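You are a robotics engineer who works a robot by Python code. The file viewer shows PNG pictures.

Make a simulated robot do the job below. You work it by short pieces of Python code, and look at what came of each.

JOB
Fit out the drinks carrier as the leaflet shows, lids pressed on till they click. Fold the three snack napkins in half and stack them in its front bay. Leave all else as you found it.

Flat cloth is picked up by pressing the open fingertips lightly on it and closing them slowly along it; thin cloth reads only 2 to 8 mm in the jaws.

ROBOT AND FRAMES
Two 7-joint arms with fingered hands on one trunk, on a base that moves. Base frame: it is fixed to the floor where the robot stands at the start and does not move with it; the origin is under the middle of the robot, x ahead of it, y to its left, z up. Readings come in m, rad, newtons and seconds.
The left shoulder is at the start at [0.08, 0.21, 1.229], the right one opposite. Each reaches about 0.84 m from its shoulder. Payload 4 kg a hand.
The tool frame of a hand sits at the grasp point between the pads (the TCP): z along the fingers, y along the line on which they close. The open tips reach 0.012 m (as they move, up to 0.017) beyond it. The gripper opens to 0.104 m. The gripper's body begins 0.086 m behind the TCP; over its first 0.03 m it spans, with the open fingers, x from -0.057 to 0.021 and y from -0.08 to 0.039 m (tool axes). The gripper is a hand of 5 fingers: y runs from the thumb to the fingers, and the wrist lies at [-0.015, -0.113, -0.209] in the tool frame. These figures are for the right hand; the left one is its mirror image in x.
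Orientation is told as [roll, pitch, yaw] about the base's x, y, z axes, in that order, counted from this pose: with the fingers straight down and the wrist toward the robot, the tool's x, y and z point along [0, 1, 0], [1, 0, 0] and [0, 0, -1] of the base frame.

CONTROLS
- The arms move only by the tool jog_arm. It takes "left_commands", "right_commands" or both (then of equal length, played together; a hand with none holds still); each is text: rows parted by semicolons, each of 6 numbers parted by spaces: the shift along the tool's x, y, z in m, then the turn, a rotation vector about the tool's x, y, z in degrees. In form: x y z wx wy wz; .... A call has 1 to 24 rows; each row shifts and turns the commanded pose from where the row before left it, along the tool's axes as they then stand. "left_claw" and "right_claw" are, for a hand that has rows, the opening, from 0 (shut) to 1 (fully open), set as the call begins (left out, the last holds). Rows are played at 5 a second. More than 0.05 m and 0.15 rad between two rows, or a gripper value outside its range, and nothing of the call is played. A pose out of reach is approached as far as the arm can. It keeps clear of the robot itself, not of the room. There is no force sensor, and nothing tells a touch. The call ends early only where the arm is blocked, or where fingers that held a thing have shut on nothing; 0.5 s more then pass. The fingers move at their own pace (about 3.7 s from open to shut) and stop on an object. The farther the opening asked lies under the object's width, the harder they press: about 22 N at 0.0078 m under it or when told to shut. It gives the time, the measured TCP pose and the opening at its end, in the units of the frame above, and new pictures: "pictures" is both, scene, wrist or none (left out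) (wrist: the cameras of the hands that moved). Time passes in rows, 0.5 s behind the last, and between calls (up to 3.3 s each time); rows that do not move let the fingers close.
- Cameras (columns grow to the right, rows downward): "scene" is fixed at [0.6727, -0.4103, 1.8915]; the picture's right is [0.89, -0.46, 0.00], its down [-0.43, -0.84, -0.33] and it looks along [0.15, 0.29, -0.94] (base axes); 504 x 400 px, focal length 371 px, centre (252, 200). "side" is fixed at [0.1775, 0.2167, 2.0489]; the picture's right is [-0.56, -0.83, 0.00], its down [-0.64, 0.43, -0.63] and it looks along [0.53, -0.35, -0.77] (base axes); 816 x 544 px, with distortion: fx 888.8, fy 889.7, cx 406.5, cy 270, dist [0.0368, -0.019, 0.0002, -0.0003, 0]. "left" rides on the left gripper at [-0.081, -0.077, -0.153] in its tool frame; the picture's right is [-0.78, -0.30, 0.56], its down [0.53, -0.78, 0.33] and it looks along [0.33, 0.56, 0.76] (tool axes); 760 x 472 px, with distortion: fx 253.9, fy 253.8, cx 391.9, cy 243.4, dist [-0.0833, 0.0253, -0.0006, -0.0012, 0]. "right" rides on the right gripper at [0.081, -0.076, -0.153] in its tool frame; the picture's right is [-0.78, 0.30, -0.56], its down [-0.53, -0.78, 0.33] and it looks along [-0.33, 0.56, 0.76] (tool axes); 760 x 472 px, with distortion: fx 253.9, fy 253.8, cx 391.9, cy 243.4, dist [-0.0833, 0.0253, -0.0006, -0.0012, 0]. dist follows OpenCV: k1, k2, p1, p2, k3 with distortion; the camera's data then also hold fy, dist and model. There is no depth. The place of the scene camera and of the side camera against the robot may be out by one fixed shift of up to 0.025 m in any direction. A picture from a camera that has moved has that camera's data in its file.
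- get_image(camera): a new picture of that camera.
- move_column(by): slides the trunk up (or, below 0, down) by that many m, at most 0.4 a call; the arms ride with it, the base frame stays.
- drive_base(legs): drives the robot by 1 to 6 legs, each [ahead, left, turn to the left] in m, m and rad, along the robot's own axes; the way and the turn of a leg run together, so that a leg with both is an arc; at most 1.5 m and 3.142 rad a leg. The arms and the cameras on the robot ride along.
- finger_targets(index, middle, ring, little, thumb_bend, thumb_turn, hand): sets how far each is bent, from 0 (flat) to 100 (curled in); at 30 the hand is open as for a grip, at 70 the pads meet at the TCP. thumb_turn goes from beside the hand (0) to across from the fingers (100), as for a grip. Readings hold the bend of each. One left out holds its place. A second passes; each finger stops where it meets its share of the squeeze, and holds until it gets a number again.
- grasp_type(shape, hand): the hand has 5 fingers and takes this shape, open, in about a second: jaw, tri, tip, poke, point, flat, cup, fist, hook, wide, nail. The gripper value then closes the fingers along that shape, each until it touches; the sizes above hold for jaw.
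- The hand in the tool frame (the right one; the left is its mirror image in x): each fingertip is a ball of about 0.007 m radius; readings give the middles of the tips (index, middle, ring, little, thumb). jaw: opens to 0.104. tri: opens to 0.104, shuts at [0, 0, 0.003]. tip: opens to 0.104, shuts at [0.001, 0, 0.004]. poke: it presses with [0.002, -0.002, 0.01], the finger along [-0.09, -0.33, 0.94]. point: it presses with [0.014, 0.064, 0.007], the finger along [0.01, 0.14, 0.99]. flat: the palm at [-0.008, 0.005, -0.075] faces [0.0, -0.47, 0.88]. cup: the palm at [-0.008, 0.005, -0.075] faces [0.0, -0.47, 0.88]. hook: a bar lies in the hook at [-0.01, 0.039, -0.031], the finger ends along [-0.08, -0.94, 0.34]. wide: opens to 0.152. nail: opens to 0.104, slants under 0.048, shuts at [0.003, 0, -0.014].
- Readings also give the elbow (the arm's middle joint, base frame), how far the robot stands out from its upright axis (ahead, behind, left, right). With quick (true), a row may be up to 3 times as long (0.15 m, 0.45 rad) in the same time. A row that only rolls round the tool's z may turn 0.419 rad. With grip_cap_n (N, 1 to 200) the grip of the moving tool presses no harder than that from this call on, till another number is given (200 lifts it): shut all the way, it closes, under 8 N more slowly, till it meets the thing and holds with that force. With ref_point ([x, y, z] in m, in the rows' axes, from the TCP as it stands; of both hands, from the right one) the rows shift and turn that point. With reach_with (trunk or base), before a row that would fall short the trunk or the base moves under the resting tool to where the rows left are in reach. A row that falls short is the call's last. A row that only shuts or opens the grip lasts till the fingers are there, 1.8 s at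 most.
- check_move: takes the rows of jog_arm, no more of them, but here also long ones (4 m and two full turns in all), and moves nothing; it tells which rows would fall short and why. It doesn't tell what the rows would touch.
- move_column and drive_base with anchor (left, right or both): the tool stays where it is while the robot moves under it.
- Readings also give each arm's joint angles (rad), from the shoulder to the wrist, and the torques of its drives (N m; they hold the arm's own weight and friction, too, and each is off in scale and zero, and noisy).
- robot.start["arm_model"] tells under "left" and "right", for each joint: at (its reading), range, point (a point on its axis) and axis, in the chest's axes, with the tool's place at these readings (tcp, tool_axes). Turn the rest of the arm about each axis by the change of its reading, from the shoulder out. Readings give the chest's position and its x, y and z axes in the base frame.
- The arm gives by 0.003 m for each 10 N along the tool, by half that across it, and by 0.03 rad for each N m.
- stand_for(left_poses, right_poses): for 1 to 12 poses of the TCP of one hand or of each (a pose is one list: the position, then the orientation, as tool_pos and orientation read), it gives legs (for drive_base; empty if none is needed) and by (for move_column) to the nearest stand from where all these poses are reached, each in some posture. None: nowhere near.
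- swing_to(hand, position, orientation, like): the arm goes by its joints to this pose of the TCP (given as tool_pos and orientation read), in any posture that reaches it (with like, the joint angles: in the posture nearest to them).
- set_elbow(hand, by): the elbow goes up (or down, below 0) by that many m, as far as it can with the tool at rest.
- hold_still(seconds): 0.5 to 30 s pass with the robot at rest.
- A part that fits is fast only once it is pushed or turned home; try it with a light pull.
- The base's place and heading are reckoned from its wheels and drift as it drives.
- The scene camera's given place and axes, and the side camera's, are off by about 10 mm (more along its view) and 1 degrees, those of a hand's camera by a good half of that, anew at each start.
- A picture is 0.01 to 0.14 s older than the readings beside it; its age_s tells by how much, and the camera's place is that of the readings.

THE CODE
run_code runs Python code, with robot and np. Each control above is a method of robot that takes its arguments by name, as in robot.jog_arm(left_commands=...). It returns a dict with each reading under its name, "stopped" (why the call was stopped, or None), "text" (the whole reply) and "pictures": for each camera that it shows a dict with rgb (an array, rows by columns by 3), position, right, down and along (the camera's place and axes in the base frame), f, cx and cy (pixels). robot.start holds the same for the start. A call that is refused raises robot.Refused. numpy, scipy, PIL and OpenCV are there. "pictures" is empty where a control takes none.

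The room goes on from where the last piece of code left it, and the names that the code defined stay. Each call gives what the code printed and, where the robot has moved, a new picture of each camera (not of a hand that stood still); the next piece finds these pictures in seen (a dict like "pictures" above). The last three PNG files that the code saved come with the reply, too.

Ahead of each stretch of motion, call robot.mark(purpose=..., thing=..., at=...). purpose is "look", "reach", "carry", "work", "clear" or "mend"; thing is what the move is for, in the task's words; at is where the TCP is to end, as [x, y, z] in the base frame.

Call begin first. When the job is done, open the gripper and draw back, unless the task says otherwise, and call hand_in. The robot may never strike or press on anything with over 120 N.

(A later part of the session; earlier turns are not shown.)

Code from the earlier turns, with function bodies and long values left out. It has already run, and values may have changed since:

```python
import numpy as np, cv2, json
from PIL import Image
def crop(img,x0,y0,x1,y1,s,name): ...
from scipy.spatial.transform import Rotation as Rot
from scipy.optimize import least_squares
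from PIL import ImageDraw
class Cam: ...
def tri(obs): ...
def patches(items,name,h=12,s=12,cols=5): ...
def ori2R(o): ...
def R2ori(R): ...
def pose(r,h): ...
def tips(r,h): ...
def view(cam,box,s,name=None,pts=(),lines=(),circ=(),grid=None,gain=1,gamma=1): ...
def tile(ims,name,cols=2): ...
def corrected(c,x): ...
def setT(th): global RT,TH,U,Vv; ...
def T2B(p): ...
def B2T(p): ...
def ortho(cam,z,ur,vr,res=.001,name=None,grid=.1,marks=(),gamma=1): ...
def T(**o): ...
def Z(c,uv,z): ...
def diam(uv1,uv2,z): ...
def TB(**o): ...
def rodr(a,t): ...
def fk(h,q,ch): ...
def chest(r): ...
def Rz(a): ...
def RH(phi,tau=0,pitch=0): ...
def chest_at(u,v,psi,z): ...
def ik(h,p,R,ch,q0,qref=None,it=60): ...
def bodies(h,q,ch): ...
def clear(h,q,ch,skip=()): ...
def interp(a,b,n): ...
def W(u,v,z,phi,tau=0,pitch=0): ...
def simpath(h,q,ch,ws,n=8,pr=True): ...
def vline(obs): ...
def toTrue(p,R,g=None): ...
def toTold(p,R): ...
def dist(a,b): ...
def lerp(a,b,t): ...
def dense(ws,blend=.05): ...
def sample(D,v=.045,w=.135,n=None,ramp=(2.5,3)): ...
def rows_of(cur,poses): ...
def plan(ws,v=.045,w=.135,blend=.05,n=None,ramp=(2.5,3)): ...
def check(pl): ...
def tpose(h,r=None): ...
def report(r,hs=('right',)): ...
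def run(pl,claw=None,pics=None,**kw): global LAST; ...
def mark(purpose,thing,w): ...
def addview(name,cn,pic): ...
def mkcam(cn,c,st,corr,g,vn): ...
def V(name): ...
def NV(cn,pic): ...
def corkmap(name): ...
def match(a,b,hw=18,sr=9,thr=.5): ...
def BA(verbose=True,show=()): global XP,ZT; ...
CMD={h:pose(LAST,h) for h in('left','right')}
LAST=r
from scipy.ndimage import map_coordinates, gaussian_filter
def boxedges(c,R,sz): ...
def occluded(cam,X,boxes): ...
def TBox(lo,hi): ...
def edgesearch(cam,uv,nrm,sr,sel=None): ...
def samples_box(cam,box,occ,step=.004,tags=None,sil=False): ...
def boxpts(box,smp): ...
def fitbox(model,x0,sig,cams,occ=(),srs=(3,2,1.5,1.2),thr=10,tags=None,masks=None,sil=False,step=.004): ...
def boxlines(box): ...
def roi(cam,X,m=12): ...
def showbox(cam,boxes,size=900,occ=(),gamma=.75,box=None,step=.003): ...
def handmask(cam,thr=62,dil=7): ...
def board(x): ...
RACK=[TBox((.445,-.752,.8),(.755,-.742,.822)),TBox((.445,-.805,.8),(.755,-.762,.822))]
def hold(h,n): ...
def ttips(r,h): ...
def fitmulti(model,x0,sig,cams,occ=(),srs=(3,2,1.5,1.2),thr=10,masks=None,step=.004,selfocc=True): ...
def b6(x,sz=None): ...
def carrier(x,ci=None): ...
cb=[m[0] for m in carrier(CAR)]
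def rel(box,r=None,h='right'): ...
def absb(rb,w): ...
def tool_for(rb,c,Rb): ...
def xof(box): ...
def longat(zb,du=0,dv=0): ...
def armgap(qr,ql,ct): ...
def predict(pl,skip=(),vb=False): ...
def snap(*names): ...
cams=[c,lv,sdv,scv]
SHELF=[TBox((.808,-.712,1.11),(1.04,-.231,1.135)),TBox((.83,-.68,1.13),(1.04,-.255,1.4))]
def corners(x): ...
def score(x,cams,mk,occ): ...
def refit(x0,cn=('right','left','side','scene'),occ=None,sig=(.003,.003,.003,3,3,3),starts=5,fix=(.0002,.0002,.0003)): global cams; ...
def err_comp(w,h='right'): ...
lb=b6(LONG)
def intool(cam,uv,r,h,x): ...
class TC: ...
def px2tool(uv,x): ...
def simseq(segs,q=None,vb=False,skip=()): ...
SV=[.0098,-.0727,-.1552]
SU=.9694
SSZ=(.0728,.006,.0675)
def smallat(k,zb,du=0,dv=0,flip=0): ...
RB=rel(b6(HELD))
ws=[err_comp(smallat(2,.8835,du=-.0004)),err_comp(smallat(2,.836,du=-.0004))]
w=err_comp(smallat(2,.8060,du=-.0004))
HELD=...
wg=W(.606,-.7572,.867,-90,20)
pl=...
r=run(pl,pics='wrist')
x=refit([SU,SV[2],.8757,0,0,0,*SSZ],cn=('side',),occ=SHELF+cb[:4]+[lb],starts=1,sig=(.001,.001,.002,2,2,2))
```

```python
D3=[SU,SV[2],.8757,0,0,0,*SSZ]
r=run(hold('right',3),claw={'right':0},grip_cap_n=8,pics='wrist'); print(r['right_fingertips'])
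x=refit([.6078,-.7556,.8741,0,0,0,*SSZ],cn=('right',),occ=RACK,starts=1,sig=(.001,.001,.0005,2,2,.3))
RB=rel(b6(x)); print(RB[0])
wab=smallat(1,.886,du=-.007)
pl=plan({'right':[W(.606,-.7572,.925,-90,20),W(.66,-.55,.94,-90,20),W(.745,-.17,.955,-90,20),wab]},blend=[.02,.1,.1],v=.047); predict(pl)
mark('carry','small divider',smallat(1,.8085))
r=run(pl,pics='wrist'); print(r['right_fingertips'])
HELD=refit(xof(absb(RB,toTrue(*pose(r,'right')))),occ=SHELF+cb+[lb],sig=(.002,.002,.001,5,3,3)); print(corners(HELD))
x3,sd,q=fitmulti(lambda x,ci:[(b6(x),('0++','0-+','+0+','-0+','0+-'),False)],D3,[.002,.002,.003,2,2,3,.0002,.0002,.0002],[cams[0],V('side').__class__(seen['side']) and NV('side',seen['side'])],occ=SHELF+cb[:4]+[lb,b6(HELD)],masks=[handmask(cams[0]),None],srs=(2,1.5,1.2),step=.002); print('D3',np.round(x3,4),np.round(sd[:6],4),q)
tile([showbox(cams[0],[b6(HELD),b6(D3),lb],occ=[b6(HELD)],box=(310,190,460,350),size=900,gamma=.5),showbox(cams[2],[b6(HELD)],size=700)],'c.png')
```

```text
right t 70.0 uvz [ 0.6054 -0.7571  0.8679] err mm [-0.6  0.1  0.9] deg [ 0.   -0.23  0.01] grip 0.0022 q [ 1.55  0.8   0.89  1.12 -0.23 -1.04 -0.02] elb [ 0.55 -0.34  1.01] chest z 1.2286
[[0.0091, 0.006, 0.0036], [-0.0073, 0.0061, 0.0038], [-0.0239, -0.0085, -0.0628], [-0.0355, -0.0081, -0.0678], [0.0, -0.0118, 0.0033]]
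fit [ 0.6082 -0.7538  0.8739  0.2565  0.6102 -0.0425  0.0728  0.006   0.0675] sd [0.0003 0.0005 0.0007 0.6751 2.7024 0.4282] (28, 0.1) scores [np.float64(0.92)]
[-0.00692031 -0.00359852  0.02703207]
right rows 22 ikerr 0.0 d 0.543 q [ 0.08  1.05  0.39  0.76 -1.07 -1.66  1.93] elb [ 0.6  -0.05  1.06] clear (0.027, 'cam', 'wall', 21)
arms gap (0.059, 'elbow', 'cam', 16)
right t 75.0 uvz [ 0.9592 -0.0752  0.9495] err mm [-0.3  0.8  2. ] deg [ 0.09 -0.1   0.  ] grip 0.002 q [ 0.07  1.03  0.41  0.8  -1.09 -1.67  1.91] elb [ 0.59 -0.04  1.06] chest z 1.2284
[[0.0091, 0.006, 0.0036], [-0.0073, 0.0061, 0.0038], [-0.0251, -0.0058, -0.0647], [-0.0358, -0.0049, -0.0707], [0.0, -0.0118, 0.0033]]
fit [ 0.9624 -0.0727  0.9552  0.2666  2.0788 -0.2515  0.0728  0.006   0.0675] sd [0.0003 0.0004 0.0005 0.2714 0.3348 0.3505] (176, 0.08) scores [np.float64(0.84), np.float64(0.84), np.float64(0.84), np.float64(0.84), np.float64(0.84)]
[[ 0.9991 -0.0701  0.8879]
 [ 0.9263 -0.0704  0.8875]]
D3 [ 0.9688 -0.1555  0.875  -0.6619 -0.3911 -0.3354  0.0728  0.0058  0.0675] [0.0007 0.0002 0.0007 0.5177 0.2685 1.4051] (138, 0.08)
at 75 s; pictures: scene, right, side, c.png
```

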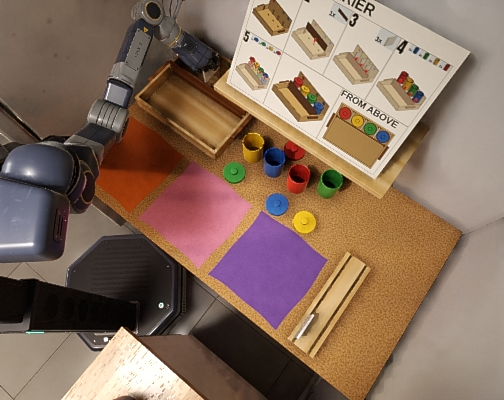

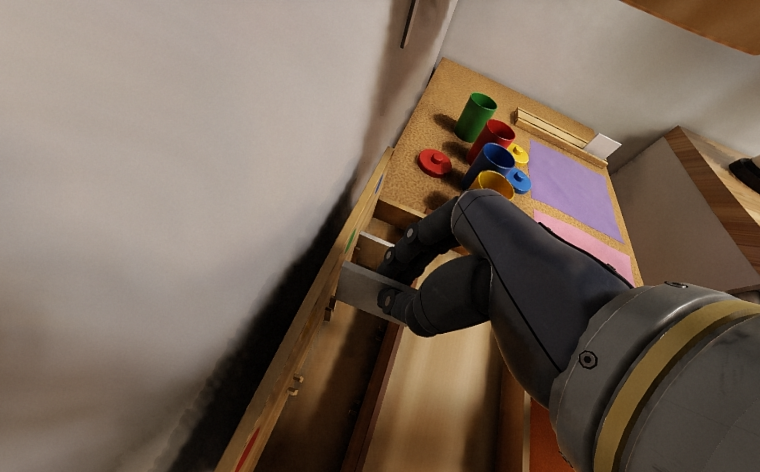

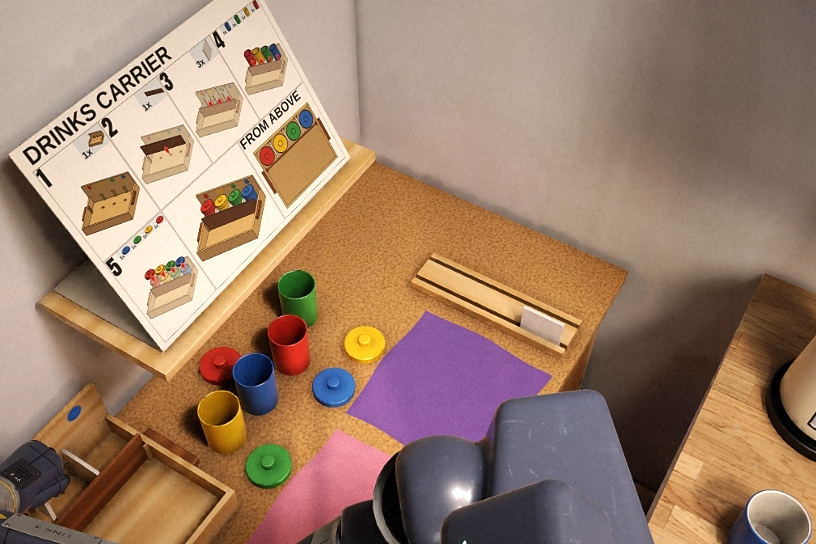

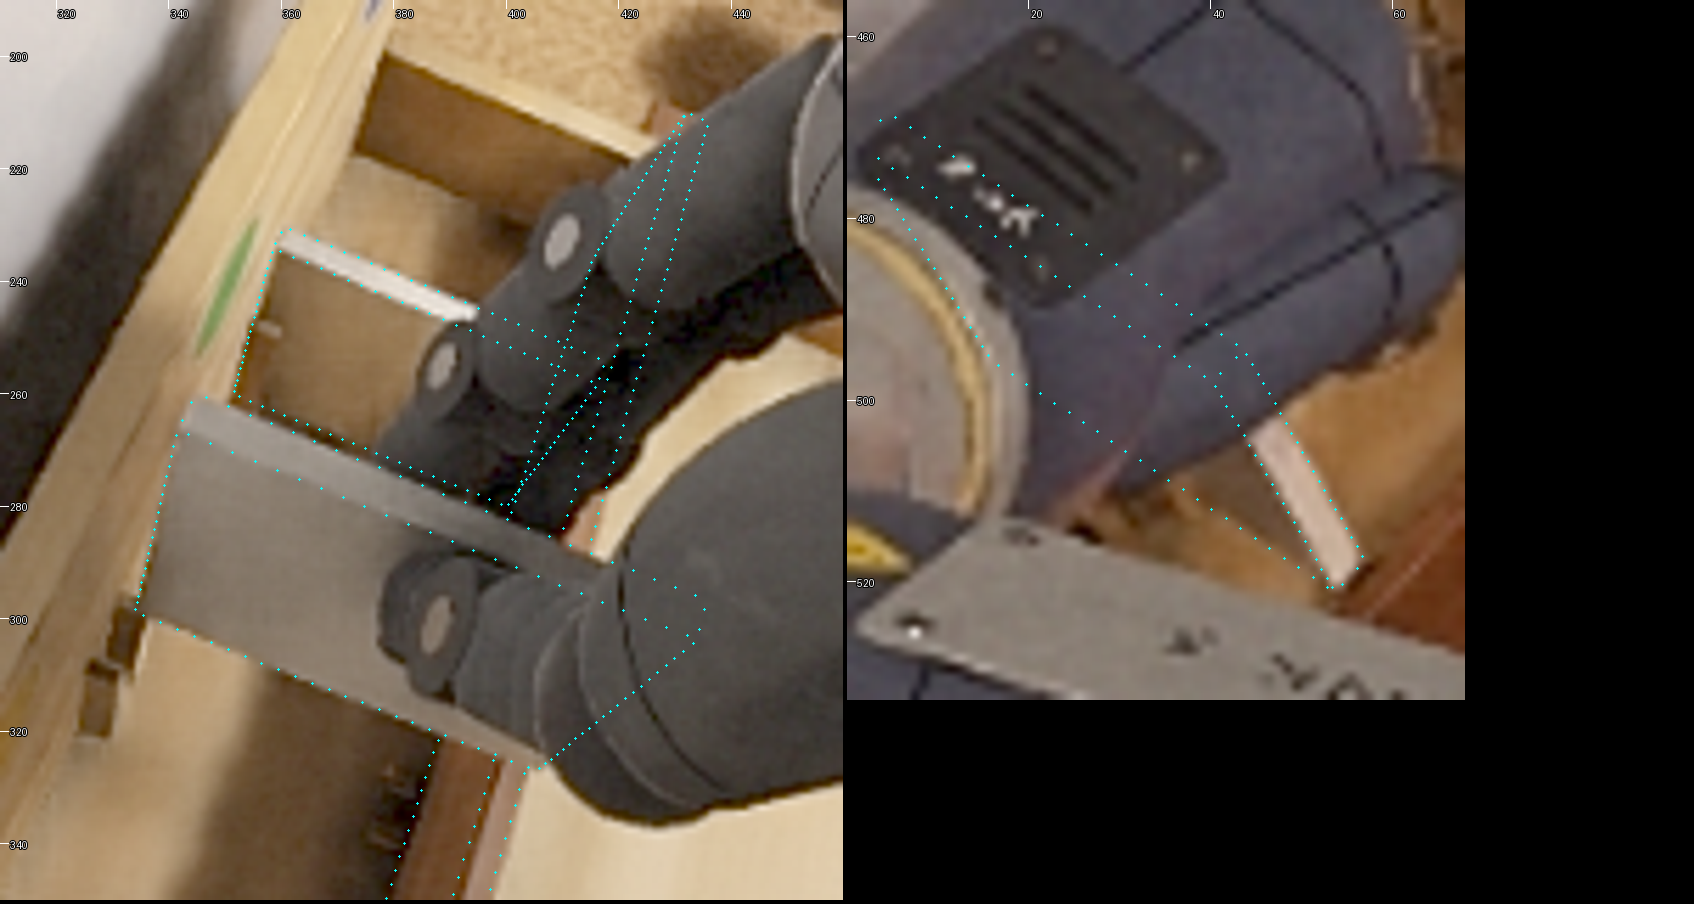

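```python
def insert_small(k,flip=0,du=-.0005):
    global RB,HELD
    RB=rel(b6(HELD)); before=cams[0].rgb
    ws=[err_comp(smallat(k,.8835,du=du,flip=flip)),err_comp(smallat(k,.8065,du=du,flip=flip))]
    pl={'right':[toTold(*lerp(toTrue(*CMD['right']),ws[0],t)) for t in(.5,1,1)]+[toTold(*lerp(ws[0],ws[1],t)) for t in(.06,.16,.28,.4,.52,.64,.76,.86,.93,.98,1)]}
    predict(pl); mark('work','small divider',smallat(k,.8085,flip=flip))
    r=run(pl,pics='wrist'); print(r['right_fingertips'])
    print('expected',np.round(xof(absb(RB,toTrue(*pose(r,'right')))),4))
    c=NV('right',r['pictures']['right']); c0=c.copy(); c0.rgb=before
    tile([view(c0,(315,235,450,350),7,gamma=.5),view(c,(315,235,450,350),7,gamma=.4)],'c.png')
    return r
r=insert_small(1)
```

```text
right rows 14 ikerr 0.0 d 0.571 q [ 0.12  1.03  0.4   0.5  -1.11 -1.51  2.14] elb [ 0.6  -0.06  1.06] clear (0.02, 'cam', 'wall', 1)
arms gap (0.115, 'upper', 'cam', 0)
right t 77.9 uvz [ 0.9667 -0.0754  0.8698] err mm [0.7 0.8 3.3] deg [-0.   -0.05 -0.04] grip 0.0022 q [ 0.12  1.02  0.39  0.53 -1.09 -1.52  2.12] elb [ 0.6  -0.06  1.06] chest z 1.2284
[[0.0091, 0.006, 0.0036], [-0.0073, 0.0061, 0.0038], [-0.0251, -0.0058, -0.0647], [-0.0358, -0.0049, -0.0707], [0.0, -0.0118, 0.0033]]
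expected [ 0.97   -0.0727  0.8754 -0.1387 -0.0964  0.0483  0.0728  0.006   0.0675]
at 78 s; pictures: scene, right, side, c.png
```

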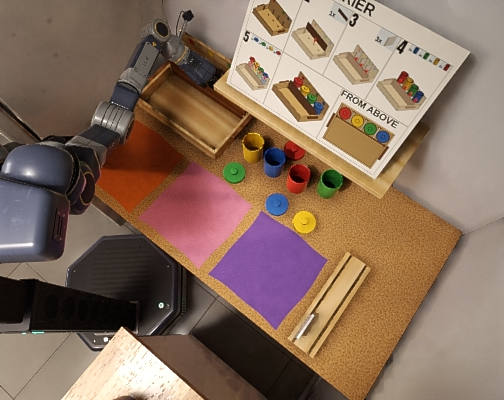

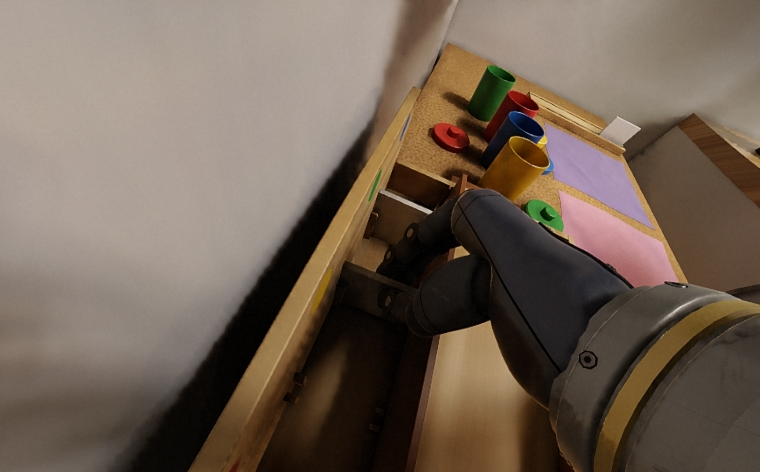

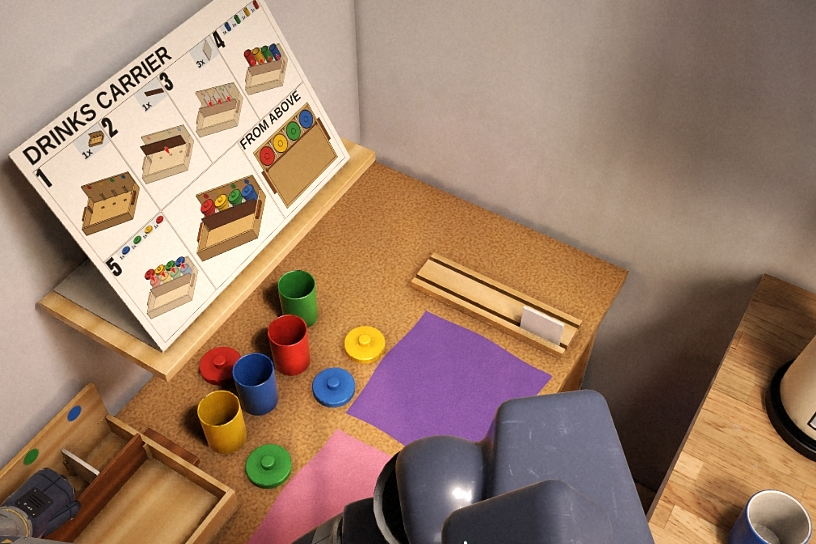

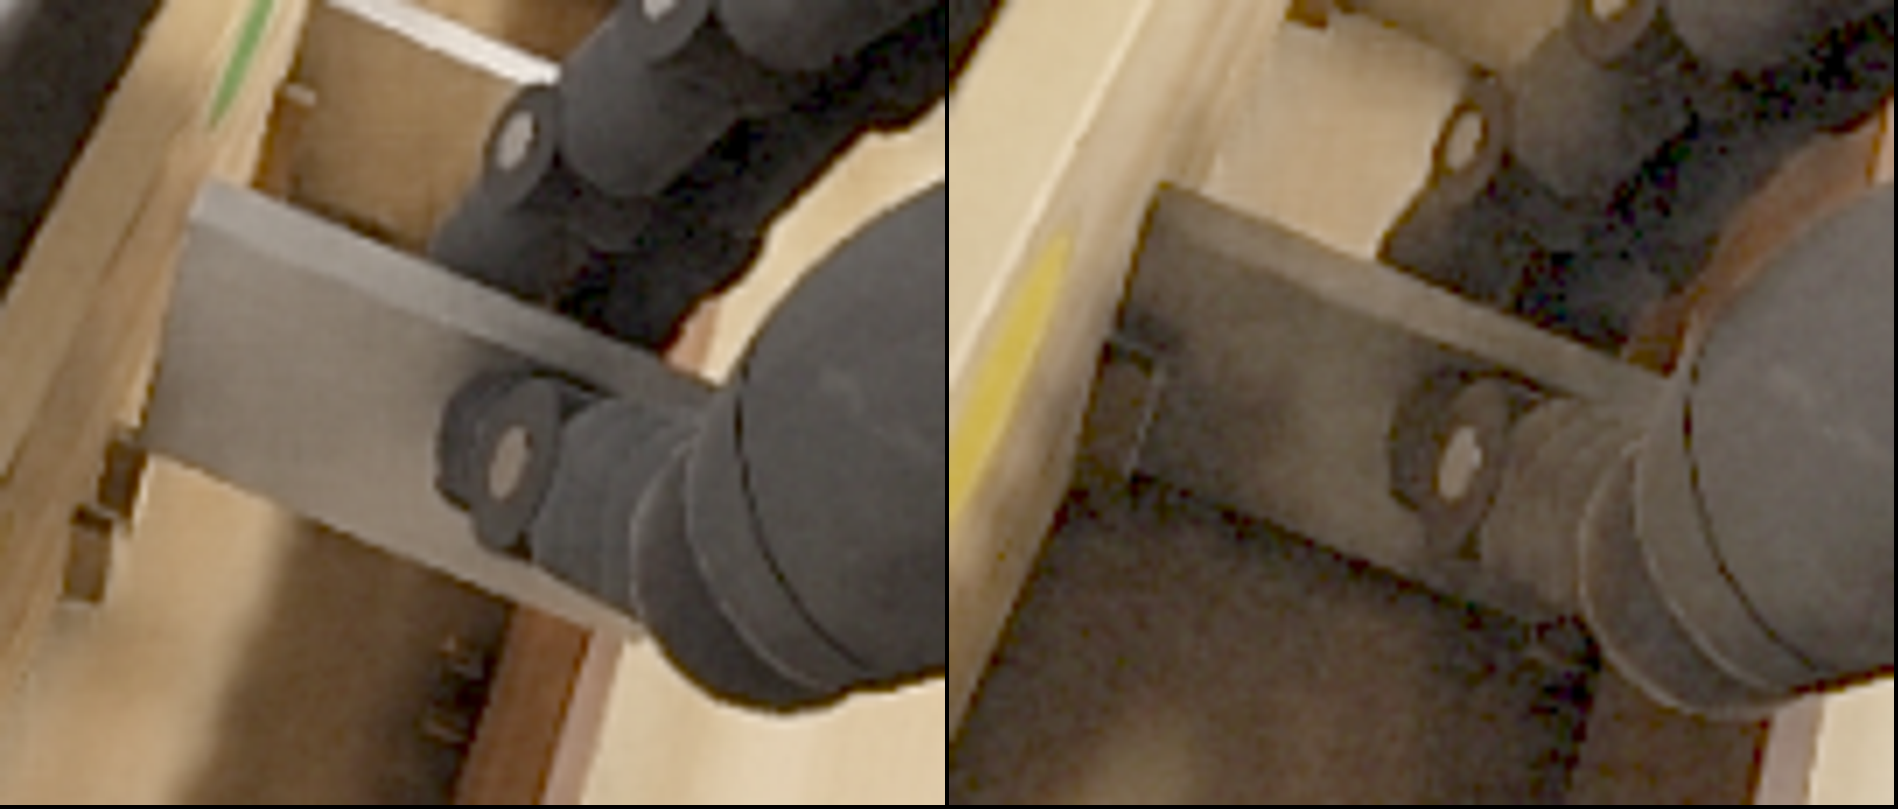

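```python
mark('clear','small divider',W(.96,SV[1],.92,-90,20))
r=run(hold('right',2),claw={'right':.21})
wg=W(.517,-.7572,.866,-90,-22)
pl=plan({'right':[W(.963,SV[1]-.002,.915,-90,20),W(.73,-.18,.92,-90,15),W(.517,-.7572,.92,-90,-22),wg]},blend=[.025,.1,.03],v=.049); predict(pl); check(pl)
mark('reach','small divider',wg)
r=run(pl,pics='wrist')
x=refit([SU,SV[1],.8757,0,0,0,*SSZ],cn=('side','scene'),occ=SHELF+cb[:4]+[lb],starts=1,sig=(.001,.001,.002,2,2,1)); print(corners(x))
```

```text
right t 79.6 uvz [ 0.9669 -0.0752  0.868 ] err mm [0.9 1.  1.5] deg [-0.    0.06 -0.05] grip 0.0211 q [ 0.12  1.02  0.39  0.52 -1.09 -1.52  2.13] elb [ 0.6  -0.06  1.06] chest z 1.2284
right rows 22 ikerr 0.0 d 0.506 q [ 1.49  0.86  0.83  1.01 -1.03 -1.04  0.07] elb [ 0.56 -0.35  1.02] clear (0.021, 'cam', 'wall', 0)
arms gap (0.058, 'upper', 'cam', 4)
every row is in reach
right fingertips at the last pose, as now bent (base frame): [[0.8, -0.479, 0.86], [0.786, -0.485, 0.866], [0.781, -0.459, 0.928], [0.773, -0.461, 0.938], [0.777, -0.449, 0.864]]
right t 84.9 uvz [ 0.5166 -0.757   0.8671] err mm [-0.4  0.2  1.1] deg [-0.    0.    0.06] grip 0.0211 q [ 1.51  0.84  0.78  1.02 -0.98 -1.07  0.08] elb [ 0.56 -0.34  1.02] chest z 1.2294
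fit [ 0.9681 -0.0724  0.8758 -0.4485 -0.4277  1.5885  0.0728  0.006   0.0675] sd [0.001  0.0002 0.0008 0.4098 0.3428 1.0313] (132, 0.14) scores [np.float64(0.75)]
[[ 1.0026 -0.0732  0.8073]
 [ 0.9299 -0.0726  0.8093]]
at 85 s; pictures: scene, right, side
```

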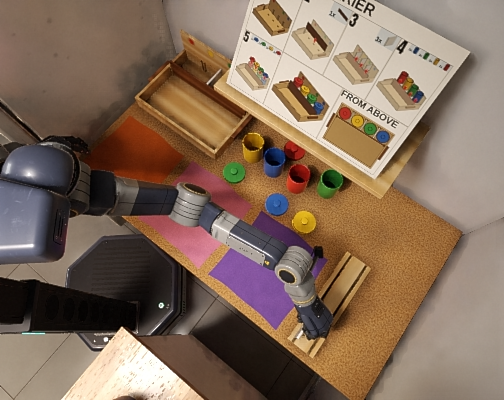

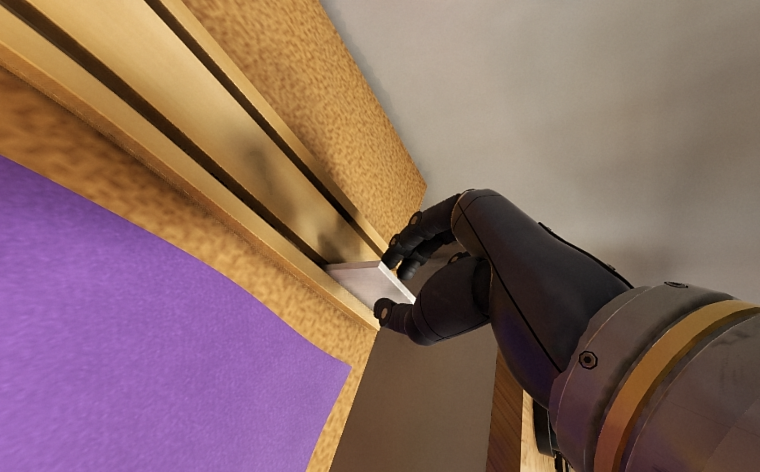

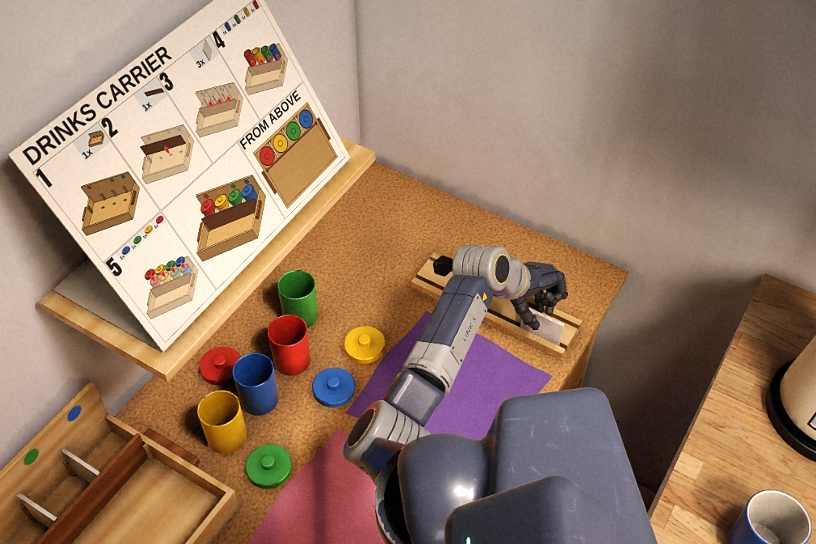

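```python
D2=[SU,SV[1],.8757,0,0,0,*SSZ]
p,R=toTrue(*pose(LAST,'right')); RB=rel(b6([.5082,-.7552,.8741,0,0,0,*SSZ])); print(RB[0])
mark('carry','small divider',smallat(0,.8085,flip=180))
pl=plan({'right':[W(.517,-.7572,.915,-90,-22)]},v=.025,ramp=(2,1)); pl['right']=[CMD['right']]*3+pl['right']
r=run(pl,claw={'right':0},grip_cap_n=8,pics='wrist'); print(r['right_fingertips'])
HELD=refit(xof(absb(RB,toTrue(*pose(r,'right')))),cn=('right','side','scene'),occ=RACK,sig=(.002,.002,.001,5,3,3)); RB=rel(b6(HELD)); print(RB[0])
wab=smallat(0,.886,du=-.007,flip=180)
pl=plan({'right':[W(.66,-.48,.95,-35,-22),W(.77,-.10,.957,40,-22),wab]},blend=[.12,.12],v=.049,w=.148,ramp=(1.5,2.5)); predict(pl); check(pl)
```

```text
[ 0.00220242 -0.00183922  0.02796122]
right t 87.8 uvz [ 0.5177 -0.7564  0.9157] err mm [0.7 0.8 0.7] deg [-0.    0.    0.06] grip 0.0007 q [ 1.5   0.9   0.76  1.1  -0.98 -1.17 -0.01] elb [ 0.57 -0.35  1.03] chest z 1.2294
[[0.0076, 0.0075, 0.0041], [-0.0087, 0.0067, 0.003], [-0.0252, -0.0061, -0.0654], [-0.0361, -0.006, -0.0695], [-0.0003, -0.0102, 0.0031]]
fit [ 0.5086 -0.7546  0.9224 -1.6337  0.1289  0.0689  0.0729  0.0059  0.0675] sd [0.0003 0.0003 0.0004 0.2042 0.3174 0.3652] (259, 0.14) scores [np.float64(0.8), np.float64(0.79), np.float64(0.79), np.float64(0.79), np.float64(0.79)]
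[ 0.00171862 -0.00187148  0.02849739]
right rows 24 ikerr 0.0 d 0.511 q [ 0.4   0.93  0.21  0.97  0.44 -1.47 -1.54] elb [ 0.61 -0.13  1.03] clear (0.053, 'wrist', 'shelf', 20)
arms gap (0.094, 'upper', 'cam', 16)
every row is in reach
right fingertips at the last pose, as now bent (base frame): [[0.848, 0.419, 0.942], [0.862, 0.426, 0.948], [0.858, 0.409, 1.018], [0.867, 0.414, 1.027], [0.862, 0.407, 0.946]]
at 88 s; pictures: scene, right, side
```

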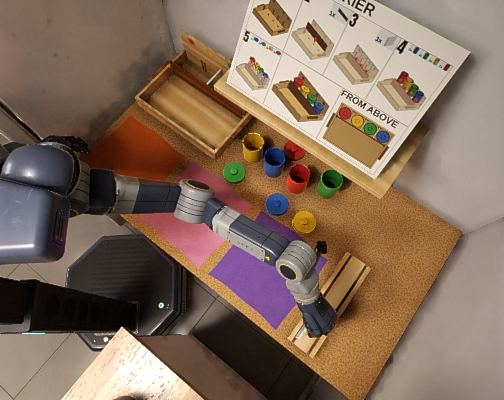

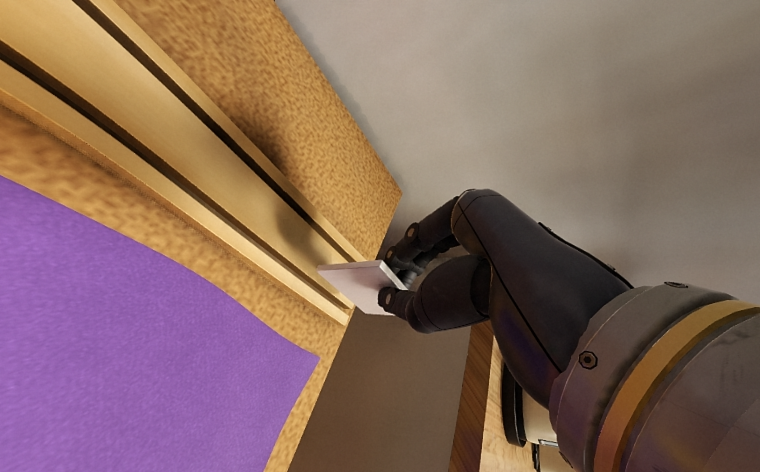

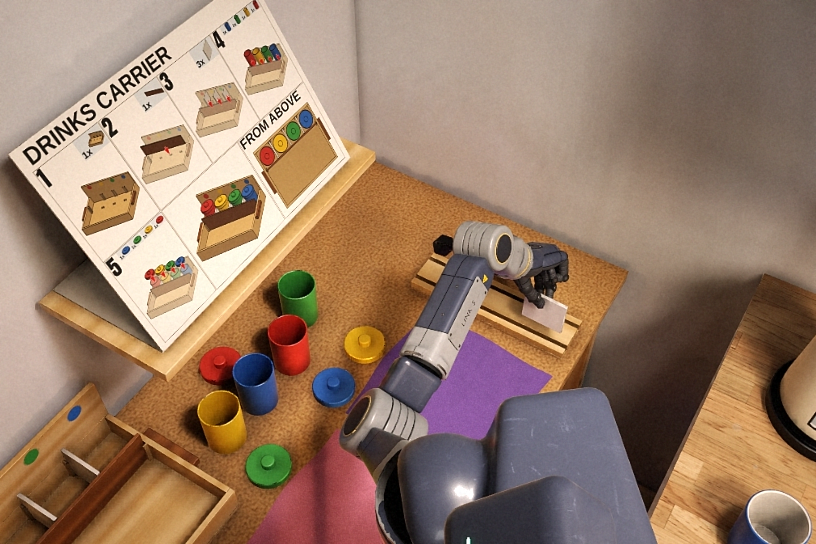

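```python
r=run(pl,pics='wrist'); print(r['right_fingertips'])
OCC=SHELF+cb+[lb,b6(D2),b6(D3)]
HELD=refit(xof(absb(RB,toTrue(*pose(r,'right')))),occ=OCC,sig=(.002,.002,.001,5,3,3)); print(corners(HELD))
tile([showbox(cams[0],[b6(HELD),b6(D2),lb]+cb,occ=OCC+[b6(HELD)],box=(260,200,460,400),size=950,gamma=.6),showbox(cams[1],[b6(HELD)],size=480),showbox(cams[3],[b6(HELD)],size=480)][:2],'c.png')
```

```text
right t 93.3 uvz [0.9541 0.012  0.9482] err mm [0.8 0.7 1.4] deg [ 0.28 -0.18 -0.14] grip 0.0009 q [ 0.41  0.92  0.19  1.    0.46 -1.48 -1.53] elb [ 0.61 -0.13  1.03] chest z 1.2287
[[0.0076, 0.0075, 0.0041], [-0.0087, 0.0067, 0.003], [-0.0254, -0.0048, -0.0654], [-0.0361, -0.006, -0.0695], [-0.0007, -0.009, 0.0032]]
fit [  0.9607   0.0113   0.9571 179.811   -0.5243   0.7937   0.0729   0.0059   0.0674] sd [0.0006 0.0005 0.0006 0.2382 0.5586 0.6535] (177, 0.12) scores [np.float64(0.8), np.float64(0.8), np.float64(0.8), np.float64(0.79), np.float64(0.79)]
[[0.9233 0.0108 0.8902]
 [0.9962 0.0105 0.8892]]
at 93 s; pictures: scene, right, side, c.png
```

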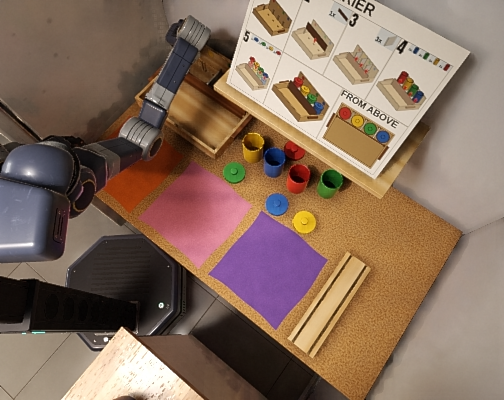

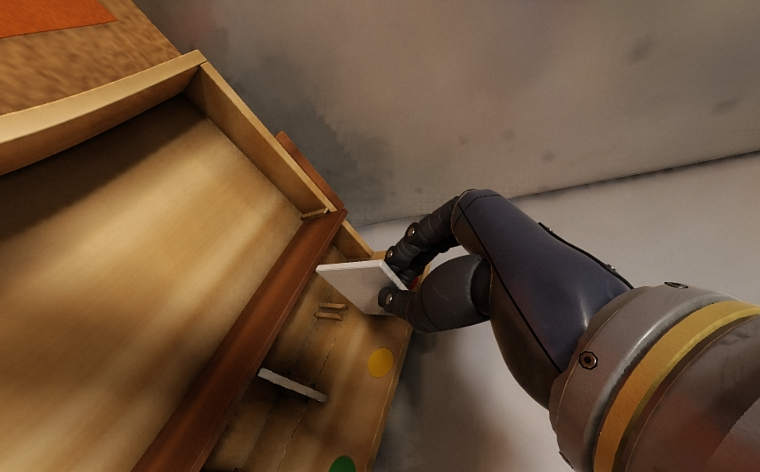

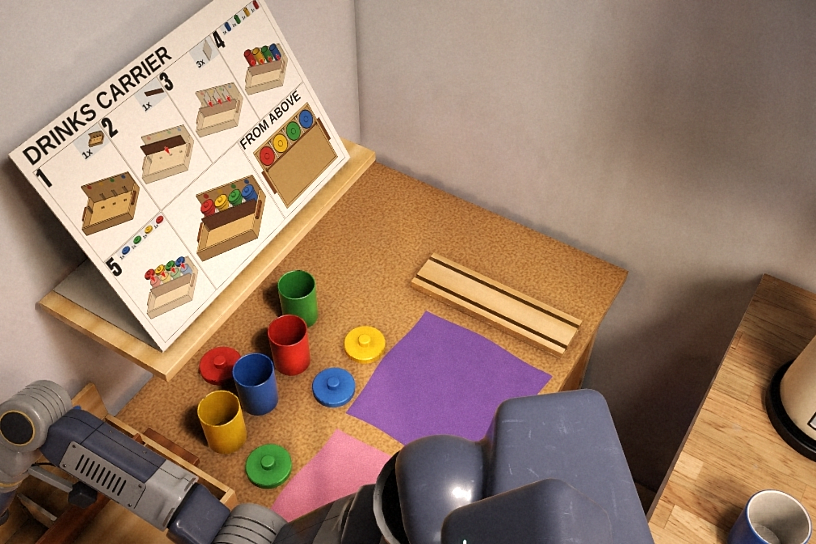

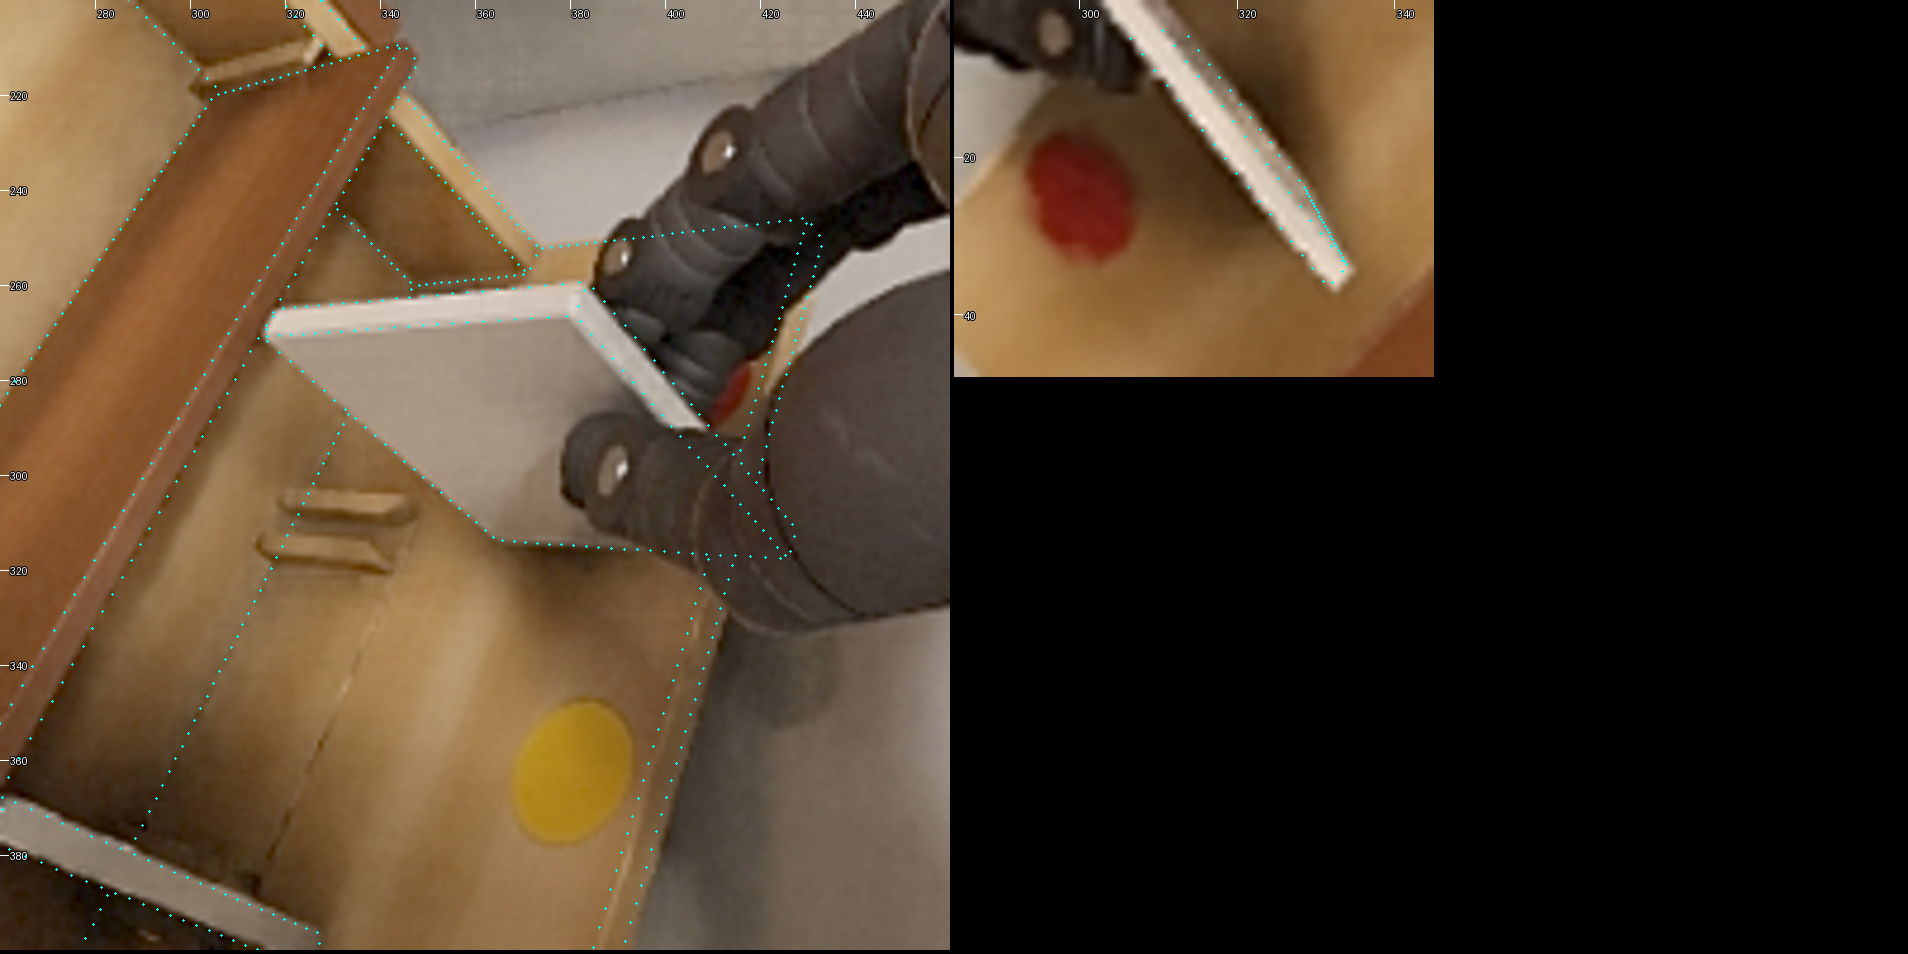

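```python
HELD=refit(xof(absb(RB,toTrue(*pose(LAST,'right')))),occ=OCC,sig=(.0004,.0007,.0004,2,2,1),starts=1)
r=insert_small(0,flip=180,du=-.0003)
c=NV('right',r['pictures']['right']); tile([view(cams[0],(300,240,440,340),7,gamma=.6),view(c,(300,240,440,340),7,gamma=.5)],'c.png')
```

```text
fit [  0.9619   0.012    0.9556 179.8435  -0.7022   1.2038   0.073    0.0059   0.0673] sd [0.0004 0.0004 0.0005 0.2388 0.4369 0.4834] (185, 0.22) scores [np.float64(0.73)]
right rows 14 ikerr 0.0 d 0.533 q [ 0.43  0.84  0.21  0.83  0.5  -1.27 -1.69] elb [ 0.6  -0.14  1.01] clear (0.036, 'palm', 'back', 12)
arms gap (0.133, 'upper', 'cam', 13)
right t 96.5 uvz [0.9614 0.0097 0.8682] err mm [0.8 0.5 3.4] deg [ 0.01 -0.34 -0.22] grip 0.0009 q [ 0.43  0.83  0.2   0.86  0.5  -1.27 -1.68] elb [ 0.6  -0.14  1.01] chest z 1.2288
[[0.0076, 0.0075, 0.0041], [-0.0087, 0.0067, 0.003], [-0.0254, -0.0048, -0.0654], [-0.0361, -0.006, -0.0695], [-0.0008, -0.0089, 0.0034]]
expected [  0.969    0.0097   0.8758 179.8331  -0.2661  -0.1604   0.073    0.0059   0.0673]
at 97 s; pictures: scene, right, side, c.png
```

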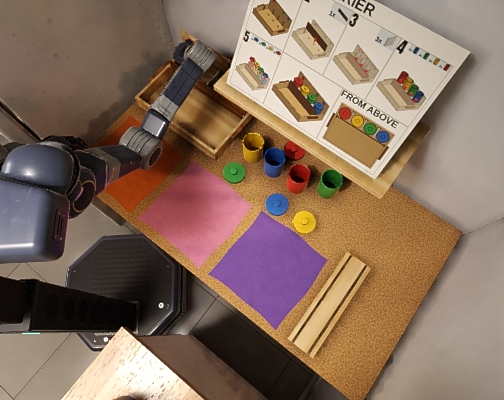

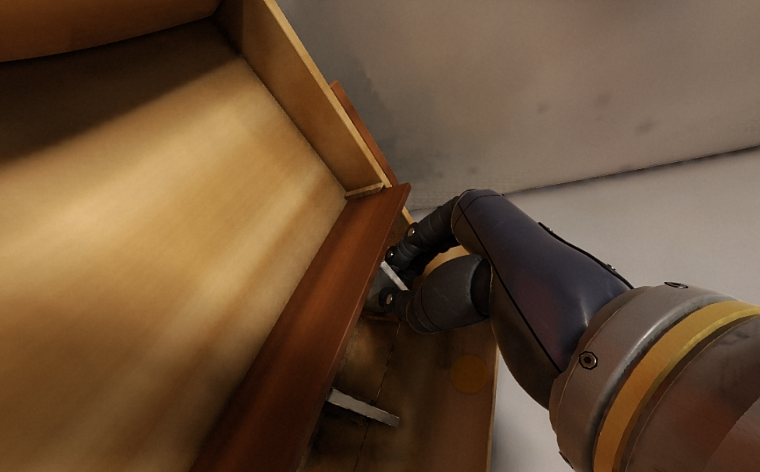

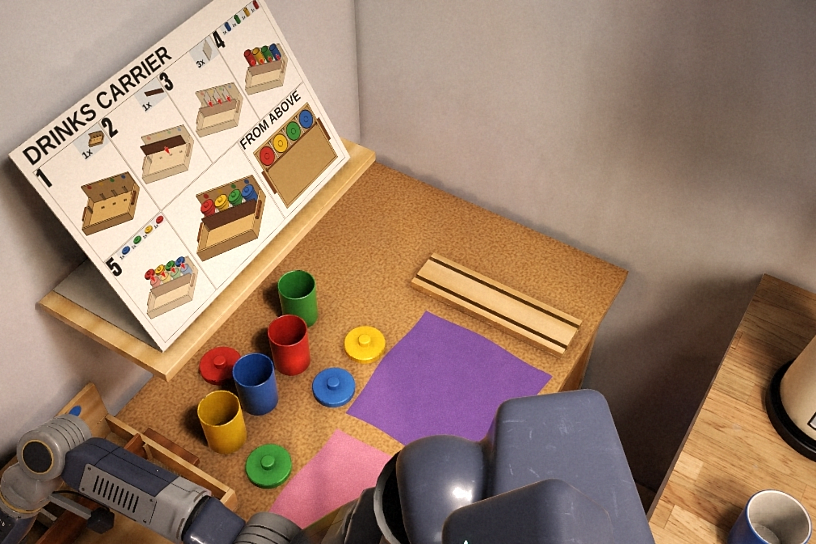

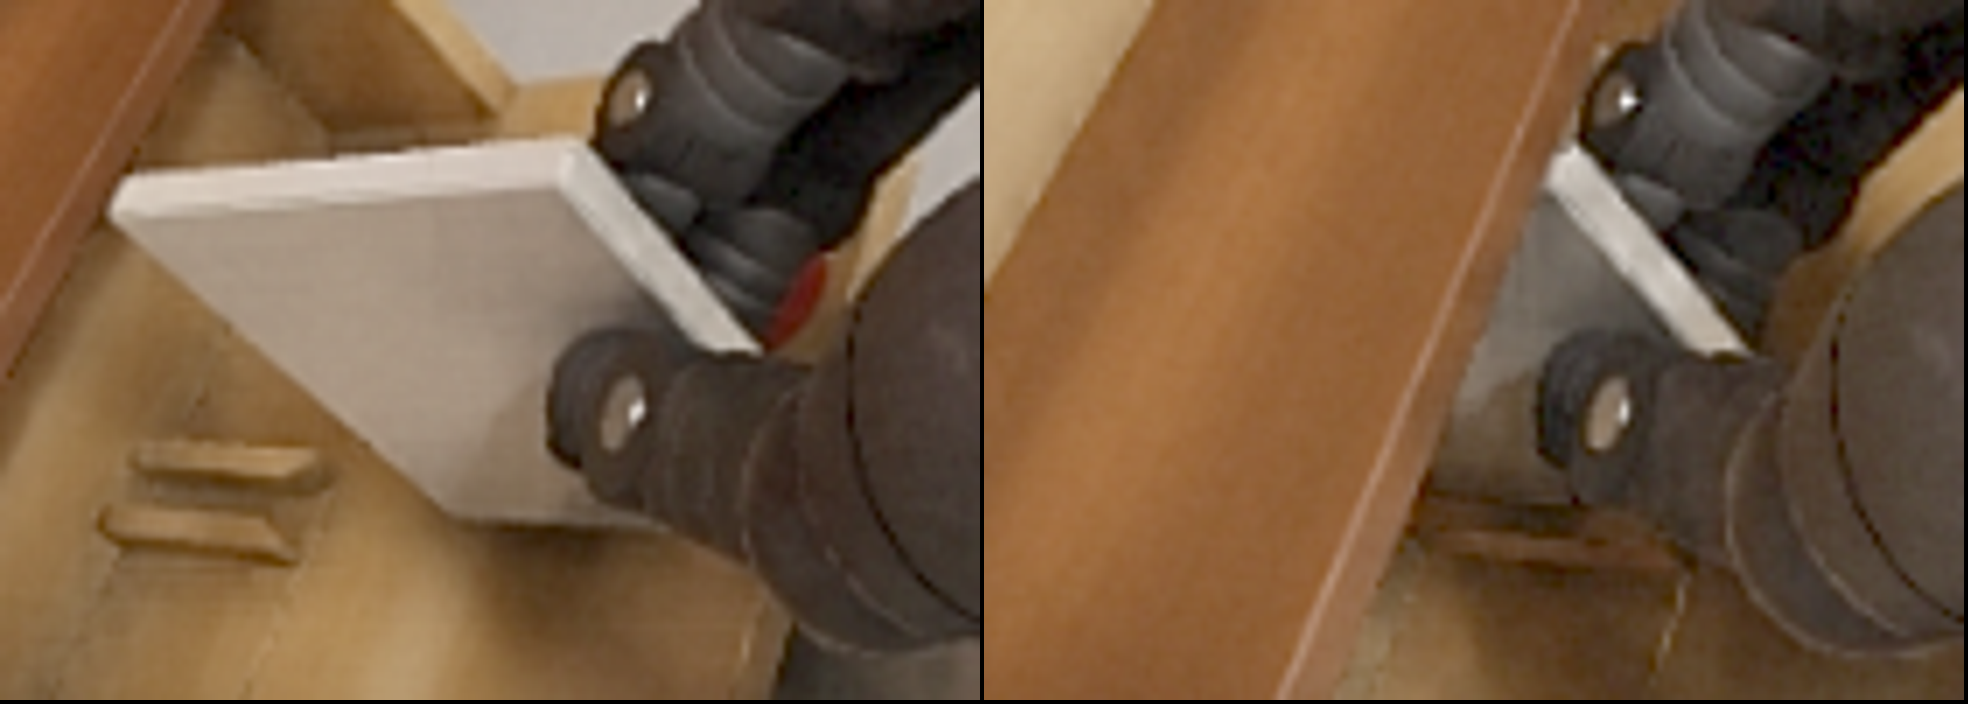

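```python
D1=[SU,SV[0],.8757,0,0,0,*SSZ]
def cylpts(cam,top,ax,r0,r1,h,n=60,parts='tsb'):
    """outline samples of a (tapered) cylinder: top rim r0, bottom r1; returns local coords (angle, t) and tangent kind"""
    e1=np.cross(ax,Vv); e1/=np.linalg.norm(e1); e2=np.cross(ax,e1); a=np.arange(n)*2*np.pi/n; nr=np.cos(a)[:,None]*e1+np.sin(a)[:,None]*e2
    out=[]
    front=((cam.pos-(top+r0*nr))*nr).sum(1)>0
    if 't' in parts: out+=[(x,0,0) for x,f in zip(a,front) if (not f) or 'f' in parts]
    if 'b' in parts: out+=[(x,1,0) for x,f in zip(a,front) if f]
    if 's' in parts:
        d=cam.pos-top; dx,dy=d@e1,d@e2; a0=np.arctan2(dy,dx); da=np.arccos(min(1,r0/np.hypot(dx,dy)))
        out+=[(a0+s*da,t,1) for s in(-1,1) for t in np.linspace(.1,.9,max(2,int(h/.005)))]
    return np.array(out)
def cylX(L,top,ax,r0,r1,h):
    e1=np.cross(ax,Vv); e1/=np.linalg.norm(e1); e2=np.cross(ax,e1); a=L[:,:1]; t=L[:,1:2]
    X=top-ax*h*t+(r0+(r1-r0)*t)*(np.cos(a)*e1+np.sin(a)*e2); Tn=np.where(L[:,2:3]>0,ax,-np.sin(a)*e1+np.cos(a)*e2); return X,Tn
def colmask(rgb,k):
    r,g,b=[rgb[...,i].astype('f4')+4 for i in range(3)]; s=r+g+b
    return {'R':(r-1.9*g)/s,'G':(g-r*1.05-np.maximum(0,b-g*.9))/s,'B':(b-r*1.25-np.maximum(0,g-b))/s,'Y':(np.minimum(g-.62*r,(g-2.6*b)*.3))/s}[k]
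def cyl(x,dim):
    ax=RT@Rot.from_euler('xy',x[3:5],degrees=True).as_matrix()[:,2]; return (T2B(x[:3]),ax)+tuple(dim)
def fitcyl(model,x0,sig,cams,col,srs=(4,2.5,1.5,1.2),occ=(),masks=None,thr=12):
    """model(x)-> list of (cyl,parts)"""
    x0=np.array(x0,float); sig=np.array(sig,float); x=x0.copy(); CM=[colmask(cv2.GaussianBlur(c.rgb,(0,0),.6),col) for c in cams]
    for sr in srs:
        data=[]
        for ci,cam in enumerate(cams):
            for bi,(cy,parts) in enumerate(model(x)):
                L=cylpts(cam,*cy,parts=parts); X,Tn=cylX(L,*cy); uv=cam.proj(X); cc=(X-cam.pos)@cam.R; H,Wd=cam.rgb.shape[:2]
                ok=(cc[:,2]>.02)&(np.hypot(cc[:,0],cc[:,1])<2.2*cc[:,2])&(uv[:,0]>6)&(uv[:,0]<Wd-6)&(uv[:,1]>6)&(uv[:,1]<H-6)&~occluded(cam,X,occ)
                if ok.sum()<2: continue
                L,X,Tn,uv=L[ok],X[ok],Tn[ok],uv[ok]
                t=cam.proj(X+1e-4*Tn)-uv; t/=np.linalg.norm(t,axis=1,keepdims=True); nr=np.stack([-t[:,1],t[:,0]],1)
                mid=cam.proj(cy[0]-cy[1]*cy[4]/2)[0]; nr*=np.sign(((uv-mid)*nr).sum(1))[:,None]
                off,st=edgesearch(cam,uv,nr,sr); q=uv+nr*off[:,None]; ok=st>thr
                g=lambda P_:map_coordinates(CM[ci],[P_[:,1]-.5,P_[:,0]-.5],order=1,mode='nearest')
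                ok&=(g(q-nr*1.8)>0)
                if 'k' not in parts: ok&=(g(q+nr*1.8)<g(q-nr*1.8)*.5)
                if masks and masks[ci] is not None: ok&=~masks[ci][np.clip(q[:,1].astype(int),0,H-1),np.clip(q[:,0].astype(int),0,Wd-1)]
                if ok.any(): data.append((ci,bi,L[ok],q[ok],nr[ok]))
        def res(x):
            ms=model(x); return np.concatenate([((cams[ci].proj(cylX(L,*ms[bi][0])[0])-q)*n).sum(1) for ci,bi,L,q,n in data])
        sc=max(.4,sr/4)
        def f(x): e=res(x)/sc; return np.r_[np.sign(e)*np.sqrt(np.log1p(e*e))*.6,(x-x0)/sig]
        o=least_squares(f,x,x_scale=sig,max_nfev=25); x=o.x
    e=res(x); return x,np.sqrt(np.diag(np.linalg.inv(o.jac.T@o.jac))),([sum(len(d[2]) for d in data if d[0]==i) for i in range(len(cams))],round(float(np.median(abs(e))),2))
def showcyl(cam,cys,size=600,gamma=.75,m=12):
    Xs=[cylX(cylpts(cam,*cy,parts='tfsb'),*cy)[0] for cy in cys]; b=roi(cam,np.concatenate(Xs),m)
    if b[2]-b[0]<4 or b[3]-b[1]<4: return Image.new('RGB',(10,10))
    s=min(14,size/max(b[2]-b[0],b[3]-b[1])); im=view(cam,b,s,gamma=gamma,grid=20); d=ImageDraw.Draw(im)
    for X in Xs:
        for u,v in (cam.proj(X)-b[:2])*s: d.ellipse([u-1,v-1,u+1,v+1],fill=(255,255,255))
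    return im
cams=[V(n) for n in('side','r1','r2','left','scene','right')]
CUP={}
for k,(u,v) in dict(Y=(.849,-.3255),B=(.8475,-.407),R=(.8477,-.497),G=(.892,-.5834)).items():
    x,sd,q=fitcyl(lambda x:[(cyl([x[0],x[1],x[2],0,0],(x[3],x[4],x[2]-.8)),'tsb')],[u,v,.888,.0315,.031],[.004,.004,.004,.002,.002],cams,k,occ=SHELF); CUP[k]=x; print(k,np.round(x,4),q)
LID={}
for k,(u,v) in dict(G=(.759,-.3187),B=(.7538,-.4884),Y=(.7573,-.5869),R=(.9403,-.4233)).items():
    x,sd,q=fitcyl(lambda x:[(cyl([x[0],x[1],x[2],0,0],(x[3],x[3],x[2]-.8)),'tsb')],[u,v,.812,.035],[.004,.004,.004,.002],cams,k,occ=SHELF); LID[k]=x; print('lid',k,np.round(x,4),q)
cy=lambda x:cyl([x[0],x[1],x[2],0,0],(x[3],x[-1],x[2]-.8))
tile([showcyl(cams[0],[cy(x) for x in list(CUP.values())+list(LID.values())],size=900),showcyl(cams[1],[cy(x) for x in (CUP['R'],CUP['G'],LID['B'],LID['Y'])],size=1050)],'c.png')
view(cams[1],(60,135,270,235),9,'b.png',grid=10)
```

```text
Y [ 0.8474 -0.3255  0.8887  0.0321  0.0307] ([63, 0, 0, 87, 66, 0], 0.17)
B [ 0.846  -0.4078  0.8872  0.0324  0.0294] ([65, 0, 0, 74, 76, 14], 0.21)
R [ 0.8475 -0.4982  0.8872  0.0318  0.0309] ([86, 62, 61, 94, 86, 48], 0.29)
G [ 0.8914 -0.5835  0.8867  0.0318  0.0306] ([62, 66, 64, 48, 81, 64], 0.18)
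lid G [ 0.7584 -0.318   0.8115  0.0352] ([64, 0, 0, 64, 64, 14], 0.15)
lid B [ 0.7541 -0.4887  0.8115  0.0352] ([64, 63, 64, 64, 64, 64], 0.13)
lid Y [ 0.7575 -0.5876  0.8125  0.0348] ([56, 61, 58, 57, 63, 64], 0.19)
lid R [ 0.9399 -0.4244  0.8111  0.0353] ([46, 0, 0, 10, 39, 0], 0.11)
at 97 s; pictures: b.png
```

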